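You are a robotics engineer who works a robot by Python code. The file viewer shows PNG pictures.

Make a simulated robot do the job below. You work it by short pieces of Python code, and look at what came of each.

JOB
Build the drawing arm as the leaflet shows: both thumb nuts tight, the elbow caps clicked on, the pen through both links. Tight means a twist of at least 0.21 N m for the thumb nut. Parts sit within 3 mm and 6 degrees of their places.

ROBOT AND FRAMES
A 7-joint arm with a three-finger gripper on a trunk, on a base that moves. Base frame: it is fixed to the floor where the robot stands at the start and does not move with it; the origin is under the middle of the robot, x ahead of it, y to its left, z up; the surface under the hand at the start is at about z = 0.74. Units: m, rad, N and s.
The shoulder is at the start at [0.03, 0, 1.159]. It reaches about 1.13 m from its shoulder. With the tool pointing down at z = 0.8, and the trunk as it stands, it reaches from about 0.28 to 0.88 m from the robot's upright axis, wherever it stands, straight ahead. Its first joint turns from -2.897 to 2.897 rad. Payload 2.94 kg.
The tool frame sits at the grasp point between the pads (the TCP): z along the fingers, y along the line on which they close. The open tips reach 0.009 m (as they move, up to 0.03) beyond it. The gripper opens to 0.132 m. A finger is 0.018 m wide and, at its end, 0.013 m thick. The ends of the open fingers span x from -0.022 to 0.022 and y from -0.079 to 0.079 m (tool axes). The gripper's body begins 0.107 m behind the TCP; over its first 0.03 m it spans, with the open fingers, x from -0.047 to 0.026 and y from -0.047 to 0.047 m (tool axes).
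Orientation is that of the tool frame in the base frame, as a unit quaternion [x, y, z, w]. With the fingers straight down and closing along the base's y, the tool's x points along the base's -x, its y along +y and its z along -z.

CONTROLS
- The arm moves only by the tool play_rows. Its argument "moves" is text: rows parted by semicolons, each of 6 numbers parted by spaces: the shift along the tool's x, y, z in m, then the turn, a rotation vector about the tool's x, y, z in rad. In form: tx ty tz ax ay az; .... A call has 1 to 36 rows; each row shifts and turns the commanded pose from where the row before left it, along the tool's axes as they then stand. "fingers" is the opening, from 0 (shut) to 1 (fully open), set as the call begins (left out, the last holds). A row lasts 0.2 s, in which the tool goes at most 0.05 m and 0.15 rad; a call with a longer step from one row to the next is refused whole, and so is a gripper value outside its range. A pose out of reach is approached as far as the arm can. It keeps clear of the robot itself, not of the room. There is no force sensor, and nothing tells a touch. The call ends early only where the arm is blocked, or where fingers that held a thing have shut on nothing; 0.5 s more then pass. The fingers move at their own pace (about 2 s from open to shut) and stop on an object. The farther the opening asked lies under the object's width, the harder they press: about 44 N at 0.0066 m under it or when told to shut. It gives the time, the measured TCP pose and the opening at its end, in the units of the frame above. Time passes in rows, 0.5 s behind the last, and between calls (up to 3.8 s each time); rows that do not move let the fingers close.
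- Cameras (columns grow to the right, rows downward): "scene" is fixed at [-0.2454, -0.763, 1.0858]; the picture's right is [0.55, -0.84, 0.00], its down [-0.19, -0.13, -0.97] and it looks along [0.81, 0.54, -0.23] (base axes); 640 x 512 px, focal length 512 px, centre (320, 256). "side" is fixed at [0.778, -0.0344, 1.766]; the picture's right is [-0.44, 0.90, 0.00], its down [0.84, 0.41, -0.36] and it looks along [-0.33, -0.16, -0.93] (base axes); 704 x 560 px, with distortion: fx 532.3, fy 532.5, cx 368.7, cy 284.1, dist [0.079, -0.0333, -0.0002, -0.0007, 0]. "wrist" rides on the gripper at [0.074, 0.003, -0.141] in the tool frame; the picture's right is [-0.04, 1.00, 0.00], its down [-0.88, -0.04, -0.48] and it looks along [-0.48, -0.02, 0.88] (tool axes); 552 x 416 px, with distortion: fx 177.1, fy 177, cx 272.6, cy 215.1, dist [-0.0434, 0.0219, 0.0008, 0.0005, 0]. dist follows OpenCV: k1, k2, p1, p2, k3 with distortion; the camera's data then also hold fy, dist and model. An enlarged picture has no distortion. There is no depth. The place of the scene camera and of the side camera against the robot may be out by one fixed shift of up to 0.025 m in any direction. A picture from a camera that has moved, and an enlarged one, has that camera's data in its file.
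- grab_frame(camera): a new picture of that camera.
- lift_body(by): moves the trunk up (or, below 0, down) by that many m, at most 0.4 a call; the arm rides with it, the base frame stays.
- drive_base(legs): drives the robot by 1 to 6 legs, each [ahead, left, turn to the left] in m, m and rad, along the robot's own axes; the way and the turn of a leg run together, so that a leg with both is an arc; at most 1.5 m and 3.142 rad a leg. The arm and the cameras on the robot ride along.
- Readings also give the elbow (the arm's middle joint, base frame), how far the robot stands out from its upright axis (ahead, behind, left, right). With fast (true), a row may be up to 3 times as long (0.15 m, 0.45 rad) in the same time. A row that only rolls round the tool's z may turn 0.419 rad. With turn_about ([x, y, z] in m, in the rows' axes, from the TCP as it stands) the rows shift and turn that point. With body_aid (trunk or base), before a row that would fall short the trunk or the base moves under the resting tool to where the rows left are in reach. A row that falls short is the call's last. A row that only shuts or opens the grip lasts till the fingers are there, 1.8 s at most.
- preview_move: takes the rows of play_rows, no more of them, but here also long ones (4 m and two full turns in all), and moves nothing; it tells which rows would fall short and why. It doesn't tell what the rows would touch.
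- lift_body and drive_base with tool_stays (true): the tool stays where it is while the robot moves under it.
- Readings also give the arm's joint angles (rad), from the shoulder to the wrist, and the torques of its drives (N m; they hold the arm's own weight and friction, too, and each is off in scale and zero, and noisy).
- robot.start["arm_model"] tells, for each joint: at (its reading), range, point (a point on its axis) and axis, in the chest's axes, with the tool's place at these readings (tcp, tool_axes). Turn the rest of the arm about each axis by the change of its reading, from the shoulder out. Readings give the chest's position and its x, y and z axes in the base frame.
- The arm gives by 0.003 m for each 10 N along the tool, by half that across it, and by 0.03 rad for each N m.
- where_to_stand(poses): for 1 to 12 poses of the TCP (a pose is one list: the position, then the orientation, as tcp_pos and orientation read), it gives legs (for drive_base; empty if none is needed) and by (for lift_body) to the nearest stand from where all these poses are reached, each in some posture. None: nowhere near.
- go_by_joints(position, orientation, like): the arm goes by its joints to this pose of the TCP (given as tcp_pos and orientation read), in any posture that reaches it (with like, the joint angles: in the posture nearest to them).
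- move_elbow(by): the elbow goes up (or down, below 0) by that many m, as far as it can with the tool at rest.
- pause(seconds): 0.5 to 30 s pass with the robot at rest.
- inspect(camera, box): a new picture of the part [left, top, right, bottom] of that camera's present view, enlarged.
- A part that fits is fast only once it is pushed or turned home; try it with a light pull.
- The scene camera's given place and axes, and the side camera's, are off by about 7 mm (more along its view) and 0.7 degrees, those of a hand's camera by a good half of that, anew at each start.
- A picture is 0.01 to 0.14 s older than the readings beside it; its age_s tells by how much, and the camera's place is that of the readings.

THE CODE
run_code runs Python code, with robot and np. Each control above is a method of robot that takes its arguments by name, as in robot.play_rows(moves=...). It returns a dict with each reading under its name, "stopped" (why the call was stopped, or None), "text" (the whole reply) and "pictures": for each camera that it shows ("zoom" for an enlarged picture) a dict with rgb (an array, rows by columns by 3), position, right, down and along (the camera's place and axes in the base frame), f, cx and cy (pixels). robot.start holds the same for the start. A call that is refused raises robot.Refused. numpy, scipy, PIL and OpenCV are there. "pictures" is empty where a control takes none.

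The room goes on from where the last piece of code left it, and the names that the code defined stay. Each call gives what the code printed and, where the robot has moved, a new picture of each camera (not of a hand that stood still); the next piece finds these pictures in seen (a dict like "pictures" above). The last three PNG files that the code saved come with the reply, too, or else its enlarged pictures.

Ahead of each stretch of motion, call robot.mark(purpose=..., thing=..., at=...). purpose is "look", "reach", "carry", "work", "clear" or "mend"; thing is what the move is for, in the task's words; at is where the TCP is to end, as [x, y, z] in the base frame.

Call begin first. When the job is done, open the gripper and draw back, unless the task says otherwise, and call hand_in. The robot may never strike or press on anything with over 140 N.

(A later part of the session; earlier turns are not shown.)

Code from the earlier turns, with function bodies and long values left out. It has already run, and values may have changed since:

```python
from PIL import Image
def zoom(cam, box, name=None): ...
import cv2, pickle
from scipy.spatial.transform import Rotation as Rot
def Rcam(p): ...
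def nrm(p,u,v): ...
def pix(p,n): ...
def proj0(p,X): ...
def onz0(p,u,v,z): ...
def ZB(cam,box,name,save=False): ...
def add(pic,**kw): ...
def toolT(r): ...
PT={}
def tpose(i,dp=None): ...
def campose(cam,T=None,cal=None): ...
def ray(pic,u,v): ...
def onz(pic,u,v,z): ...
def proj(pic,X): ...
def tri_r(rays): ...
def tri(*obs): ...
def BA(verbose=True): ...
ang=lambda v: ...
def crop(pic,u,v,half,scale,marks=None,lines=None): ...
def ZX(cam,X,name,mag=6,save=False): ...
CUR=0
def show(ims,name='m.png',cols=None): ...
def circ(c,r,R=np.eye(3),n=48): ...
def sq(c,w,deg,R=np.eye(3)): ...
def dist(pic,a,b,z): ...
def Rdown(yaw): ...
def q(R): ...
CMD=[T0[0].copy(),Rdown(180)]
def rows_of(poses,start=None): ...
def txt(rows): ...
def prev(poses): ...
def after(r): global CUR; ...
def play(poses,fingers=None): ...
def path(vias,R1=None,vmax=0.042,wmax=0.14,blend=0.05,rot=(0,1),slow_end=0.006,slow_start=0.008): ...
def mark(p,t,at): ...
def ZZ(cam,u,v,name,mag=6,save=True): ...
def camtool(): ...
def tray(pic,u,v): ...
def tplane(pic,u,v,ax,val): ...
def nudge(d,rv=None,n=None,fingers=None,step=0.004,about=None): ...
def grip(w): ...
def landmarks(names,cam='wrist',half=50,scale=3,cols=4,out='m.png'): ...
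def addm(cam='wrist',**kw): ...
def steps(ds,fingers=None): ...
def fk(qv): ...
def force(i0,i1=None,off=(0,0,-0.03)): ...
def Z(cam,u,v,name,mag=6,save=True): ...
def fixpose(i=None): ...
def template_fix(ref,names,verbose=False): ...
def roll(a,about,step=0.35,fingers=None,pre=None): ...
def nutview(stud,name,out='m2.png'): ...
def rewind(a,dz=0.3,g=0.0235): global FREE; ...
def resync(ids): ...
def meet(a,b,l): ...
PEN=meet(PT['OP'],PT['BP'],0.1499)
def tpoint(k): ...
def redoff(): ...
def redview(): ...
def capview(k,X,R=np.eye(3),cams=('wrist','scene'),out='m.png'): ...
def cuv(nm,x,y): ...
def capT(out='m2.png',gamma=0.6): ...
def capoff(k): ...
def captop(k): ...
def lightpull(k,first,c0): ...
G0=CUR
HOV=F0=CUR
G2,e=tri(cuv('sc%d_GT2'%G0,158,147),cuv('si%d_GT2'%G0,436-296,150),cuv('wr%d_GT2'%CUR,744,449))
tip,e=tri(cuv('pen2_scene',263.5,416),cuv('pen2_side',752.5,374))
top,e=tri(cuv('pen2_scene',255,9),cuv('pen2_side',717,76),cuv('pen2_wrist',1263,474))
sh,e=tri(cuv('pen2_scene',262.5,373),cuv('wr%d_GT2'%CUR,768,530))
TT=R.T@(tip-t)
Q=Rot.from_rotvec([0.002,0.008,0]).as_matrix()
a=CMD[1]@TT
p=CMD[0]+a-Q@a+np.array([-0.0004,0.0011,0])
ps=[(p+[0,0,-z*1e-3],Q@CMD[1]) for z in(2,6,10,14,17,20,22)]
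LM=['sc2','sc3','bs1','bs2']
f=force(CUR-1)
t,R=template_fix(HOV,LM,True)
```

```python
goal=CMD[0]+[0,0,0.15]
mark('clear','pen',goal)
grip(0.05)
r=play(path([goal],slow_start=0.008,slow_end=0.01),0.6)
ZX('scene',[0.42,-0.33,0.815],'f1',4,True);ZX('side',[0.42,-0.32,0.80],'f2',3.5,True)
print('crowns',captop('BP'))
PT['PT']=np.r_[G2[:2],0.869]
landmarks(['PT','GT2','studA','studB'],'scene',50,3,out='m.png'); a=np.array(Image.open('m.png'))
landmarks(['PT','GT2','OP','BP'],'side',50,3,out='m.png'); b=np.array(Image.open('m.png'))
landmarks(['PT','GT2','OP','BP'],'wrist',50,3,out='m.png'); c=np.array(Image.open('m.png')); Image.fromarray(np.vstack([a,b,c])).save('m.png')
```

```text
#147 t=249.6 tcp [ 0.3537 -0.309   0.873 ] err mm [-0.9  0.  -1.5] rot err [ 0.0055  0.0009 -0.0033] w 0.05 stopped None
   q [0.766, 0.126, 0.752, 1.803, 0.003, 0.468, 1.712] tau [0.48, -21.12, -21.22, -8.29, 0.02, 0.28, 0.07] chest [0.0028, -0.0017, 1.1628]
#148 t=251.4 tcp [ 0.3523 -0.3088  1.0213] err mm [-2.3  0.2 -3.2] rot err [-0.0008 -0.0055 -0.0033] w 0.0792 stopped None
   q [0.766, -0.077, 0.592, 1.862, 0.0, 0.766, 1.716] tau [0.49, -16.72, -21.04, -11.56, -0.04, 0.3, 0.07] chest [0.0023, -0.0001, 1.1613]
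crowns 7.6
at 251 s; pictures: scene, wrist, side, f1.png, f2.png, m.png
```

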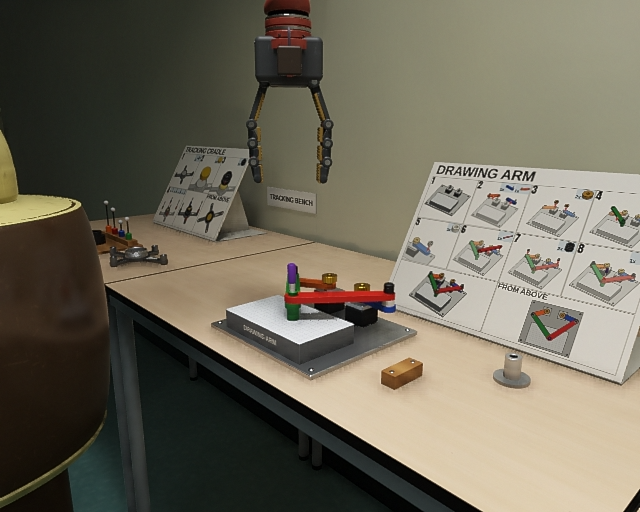

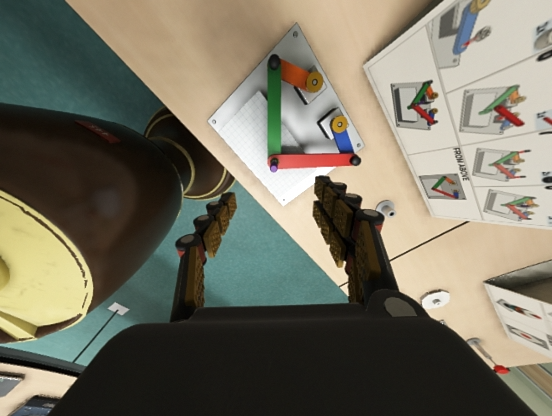

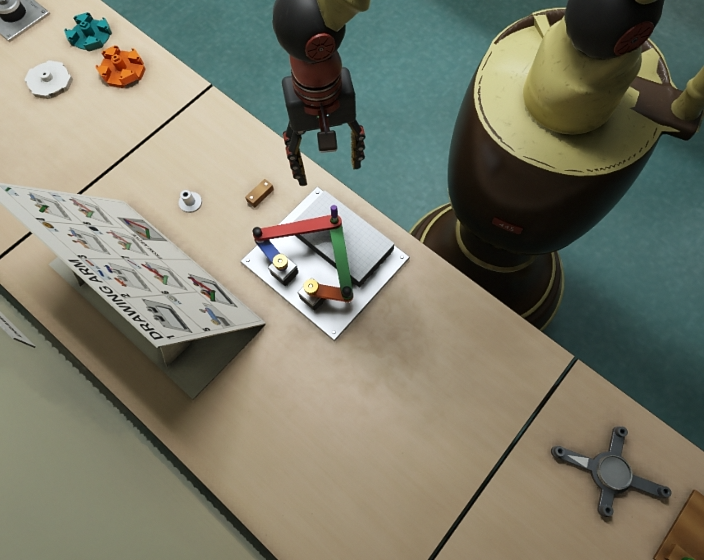

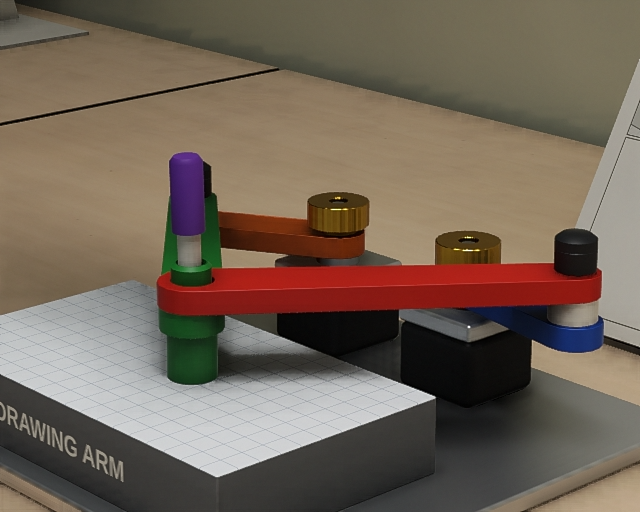

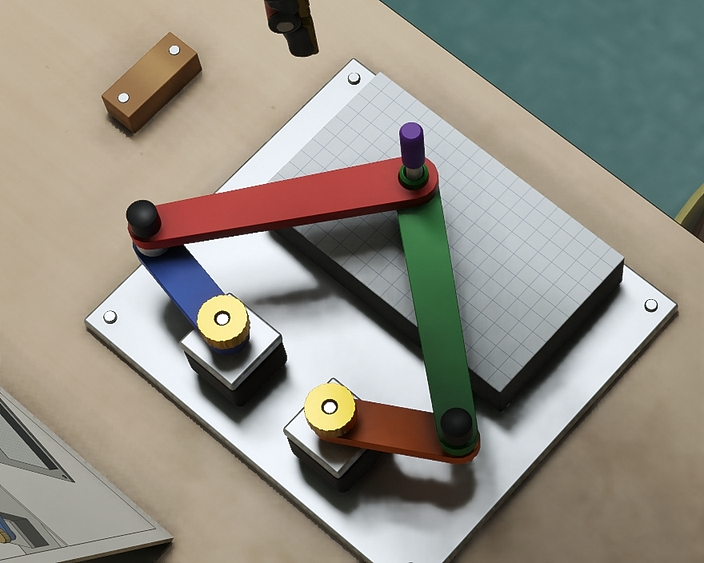

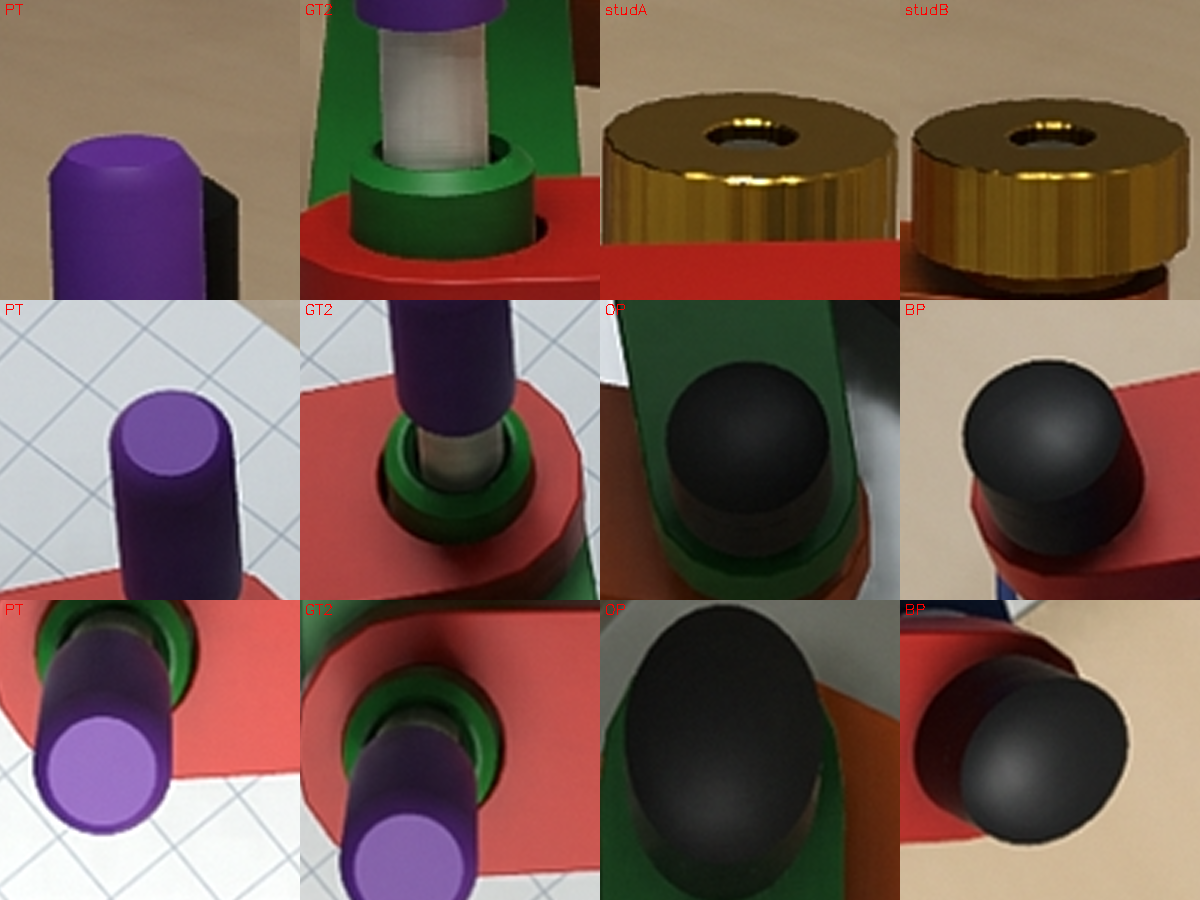

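```python
H,_=cv2.findHomography(np.array([[216,112],[513,188],[427,446],[134,353]],float),np.array([PT[k][:2] for k in('sc4','sc3','sc1','sc2')]))
L={k:cv2.perspectiveTransform(np.array([[v]],float),H)[0,0] for k,v in dict(B=(300,168),A=(400,195),op=(212,189),bp=(486,233),pen=(317,341)).items()}
top,e=tri(cuv('sc%d_PT'%CUR,123,151),cuv('si%d_PT'%CUR,170,133)); tb,e2=tri(cuv('sc%d_GT2'%CUR,441,152),cuv('si%d_GT2'%CUR,459,148))
print('leaflet',L); print('top',top,e,'tube',tb,e2)
PEN=meet(PT['OP'],PT['BP'],0.1498)
for n,a,b in(('orange pin',PT['OP'],L['op']),('blue pin',PT['BP'],L['bp']),('studA',PT['studA'],L['A']),('studB',PT['studB'],L['B']),('tube',tb,L['pen']),('pen top',top,L['pen']),('tube/meet',tb,PEN),('top/meet',top,PEN),('top/tube',top,tb)): print(n,np.round((a[:2]-b[:2])*1e3,1))
print('lean deg <=',np.degrees(np.linalg.norm((top-tb)[:2])/(top[2]-tb[2])))
```

```text
leaflet {'B': array([ 0.4964, -0.2912]), 'A': array([ 0.4757, -0.3682]), 'op': array([ 0.4778, -0.2228]), 'bp': array([ 0.4469, -0.4322]), 'pen': array([ 0.3563, -0.3116])}
top [ 0.3538 -0.3103  0.8693] [0. 0.] tube [ 0.3556 -0.3107  0.8261] [0.0001 0.0001]
orange pin [-0.4 -0.4]
blue pin [-0.4  1.2]
studA [-0.1  0.5]
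studB [-0.4  0.9]
tube [-0.8  0.9]
pen top [-2.5  1.4]
tube/meet [-0.8  0.7]
top/meet [-2.6  1.1]
top/tube [-1.8  0.4]
lean deg <= 2.414160825295089
at 251 s; pictures: none, as the robot has not moved
```

Request:
hand_in()

```text
Handed in.
```

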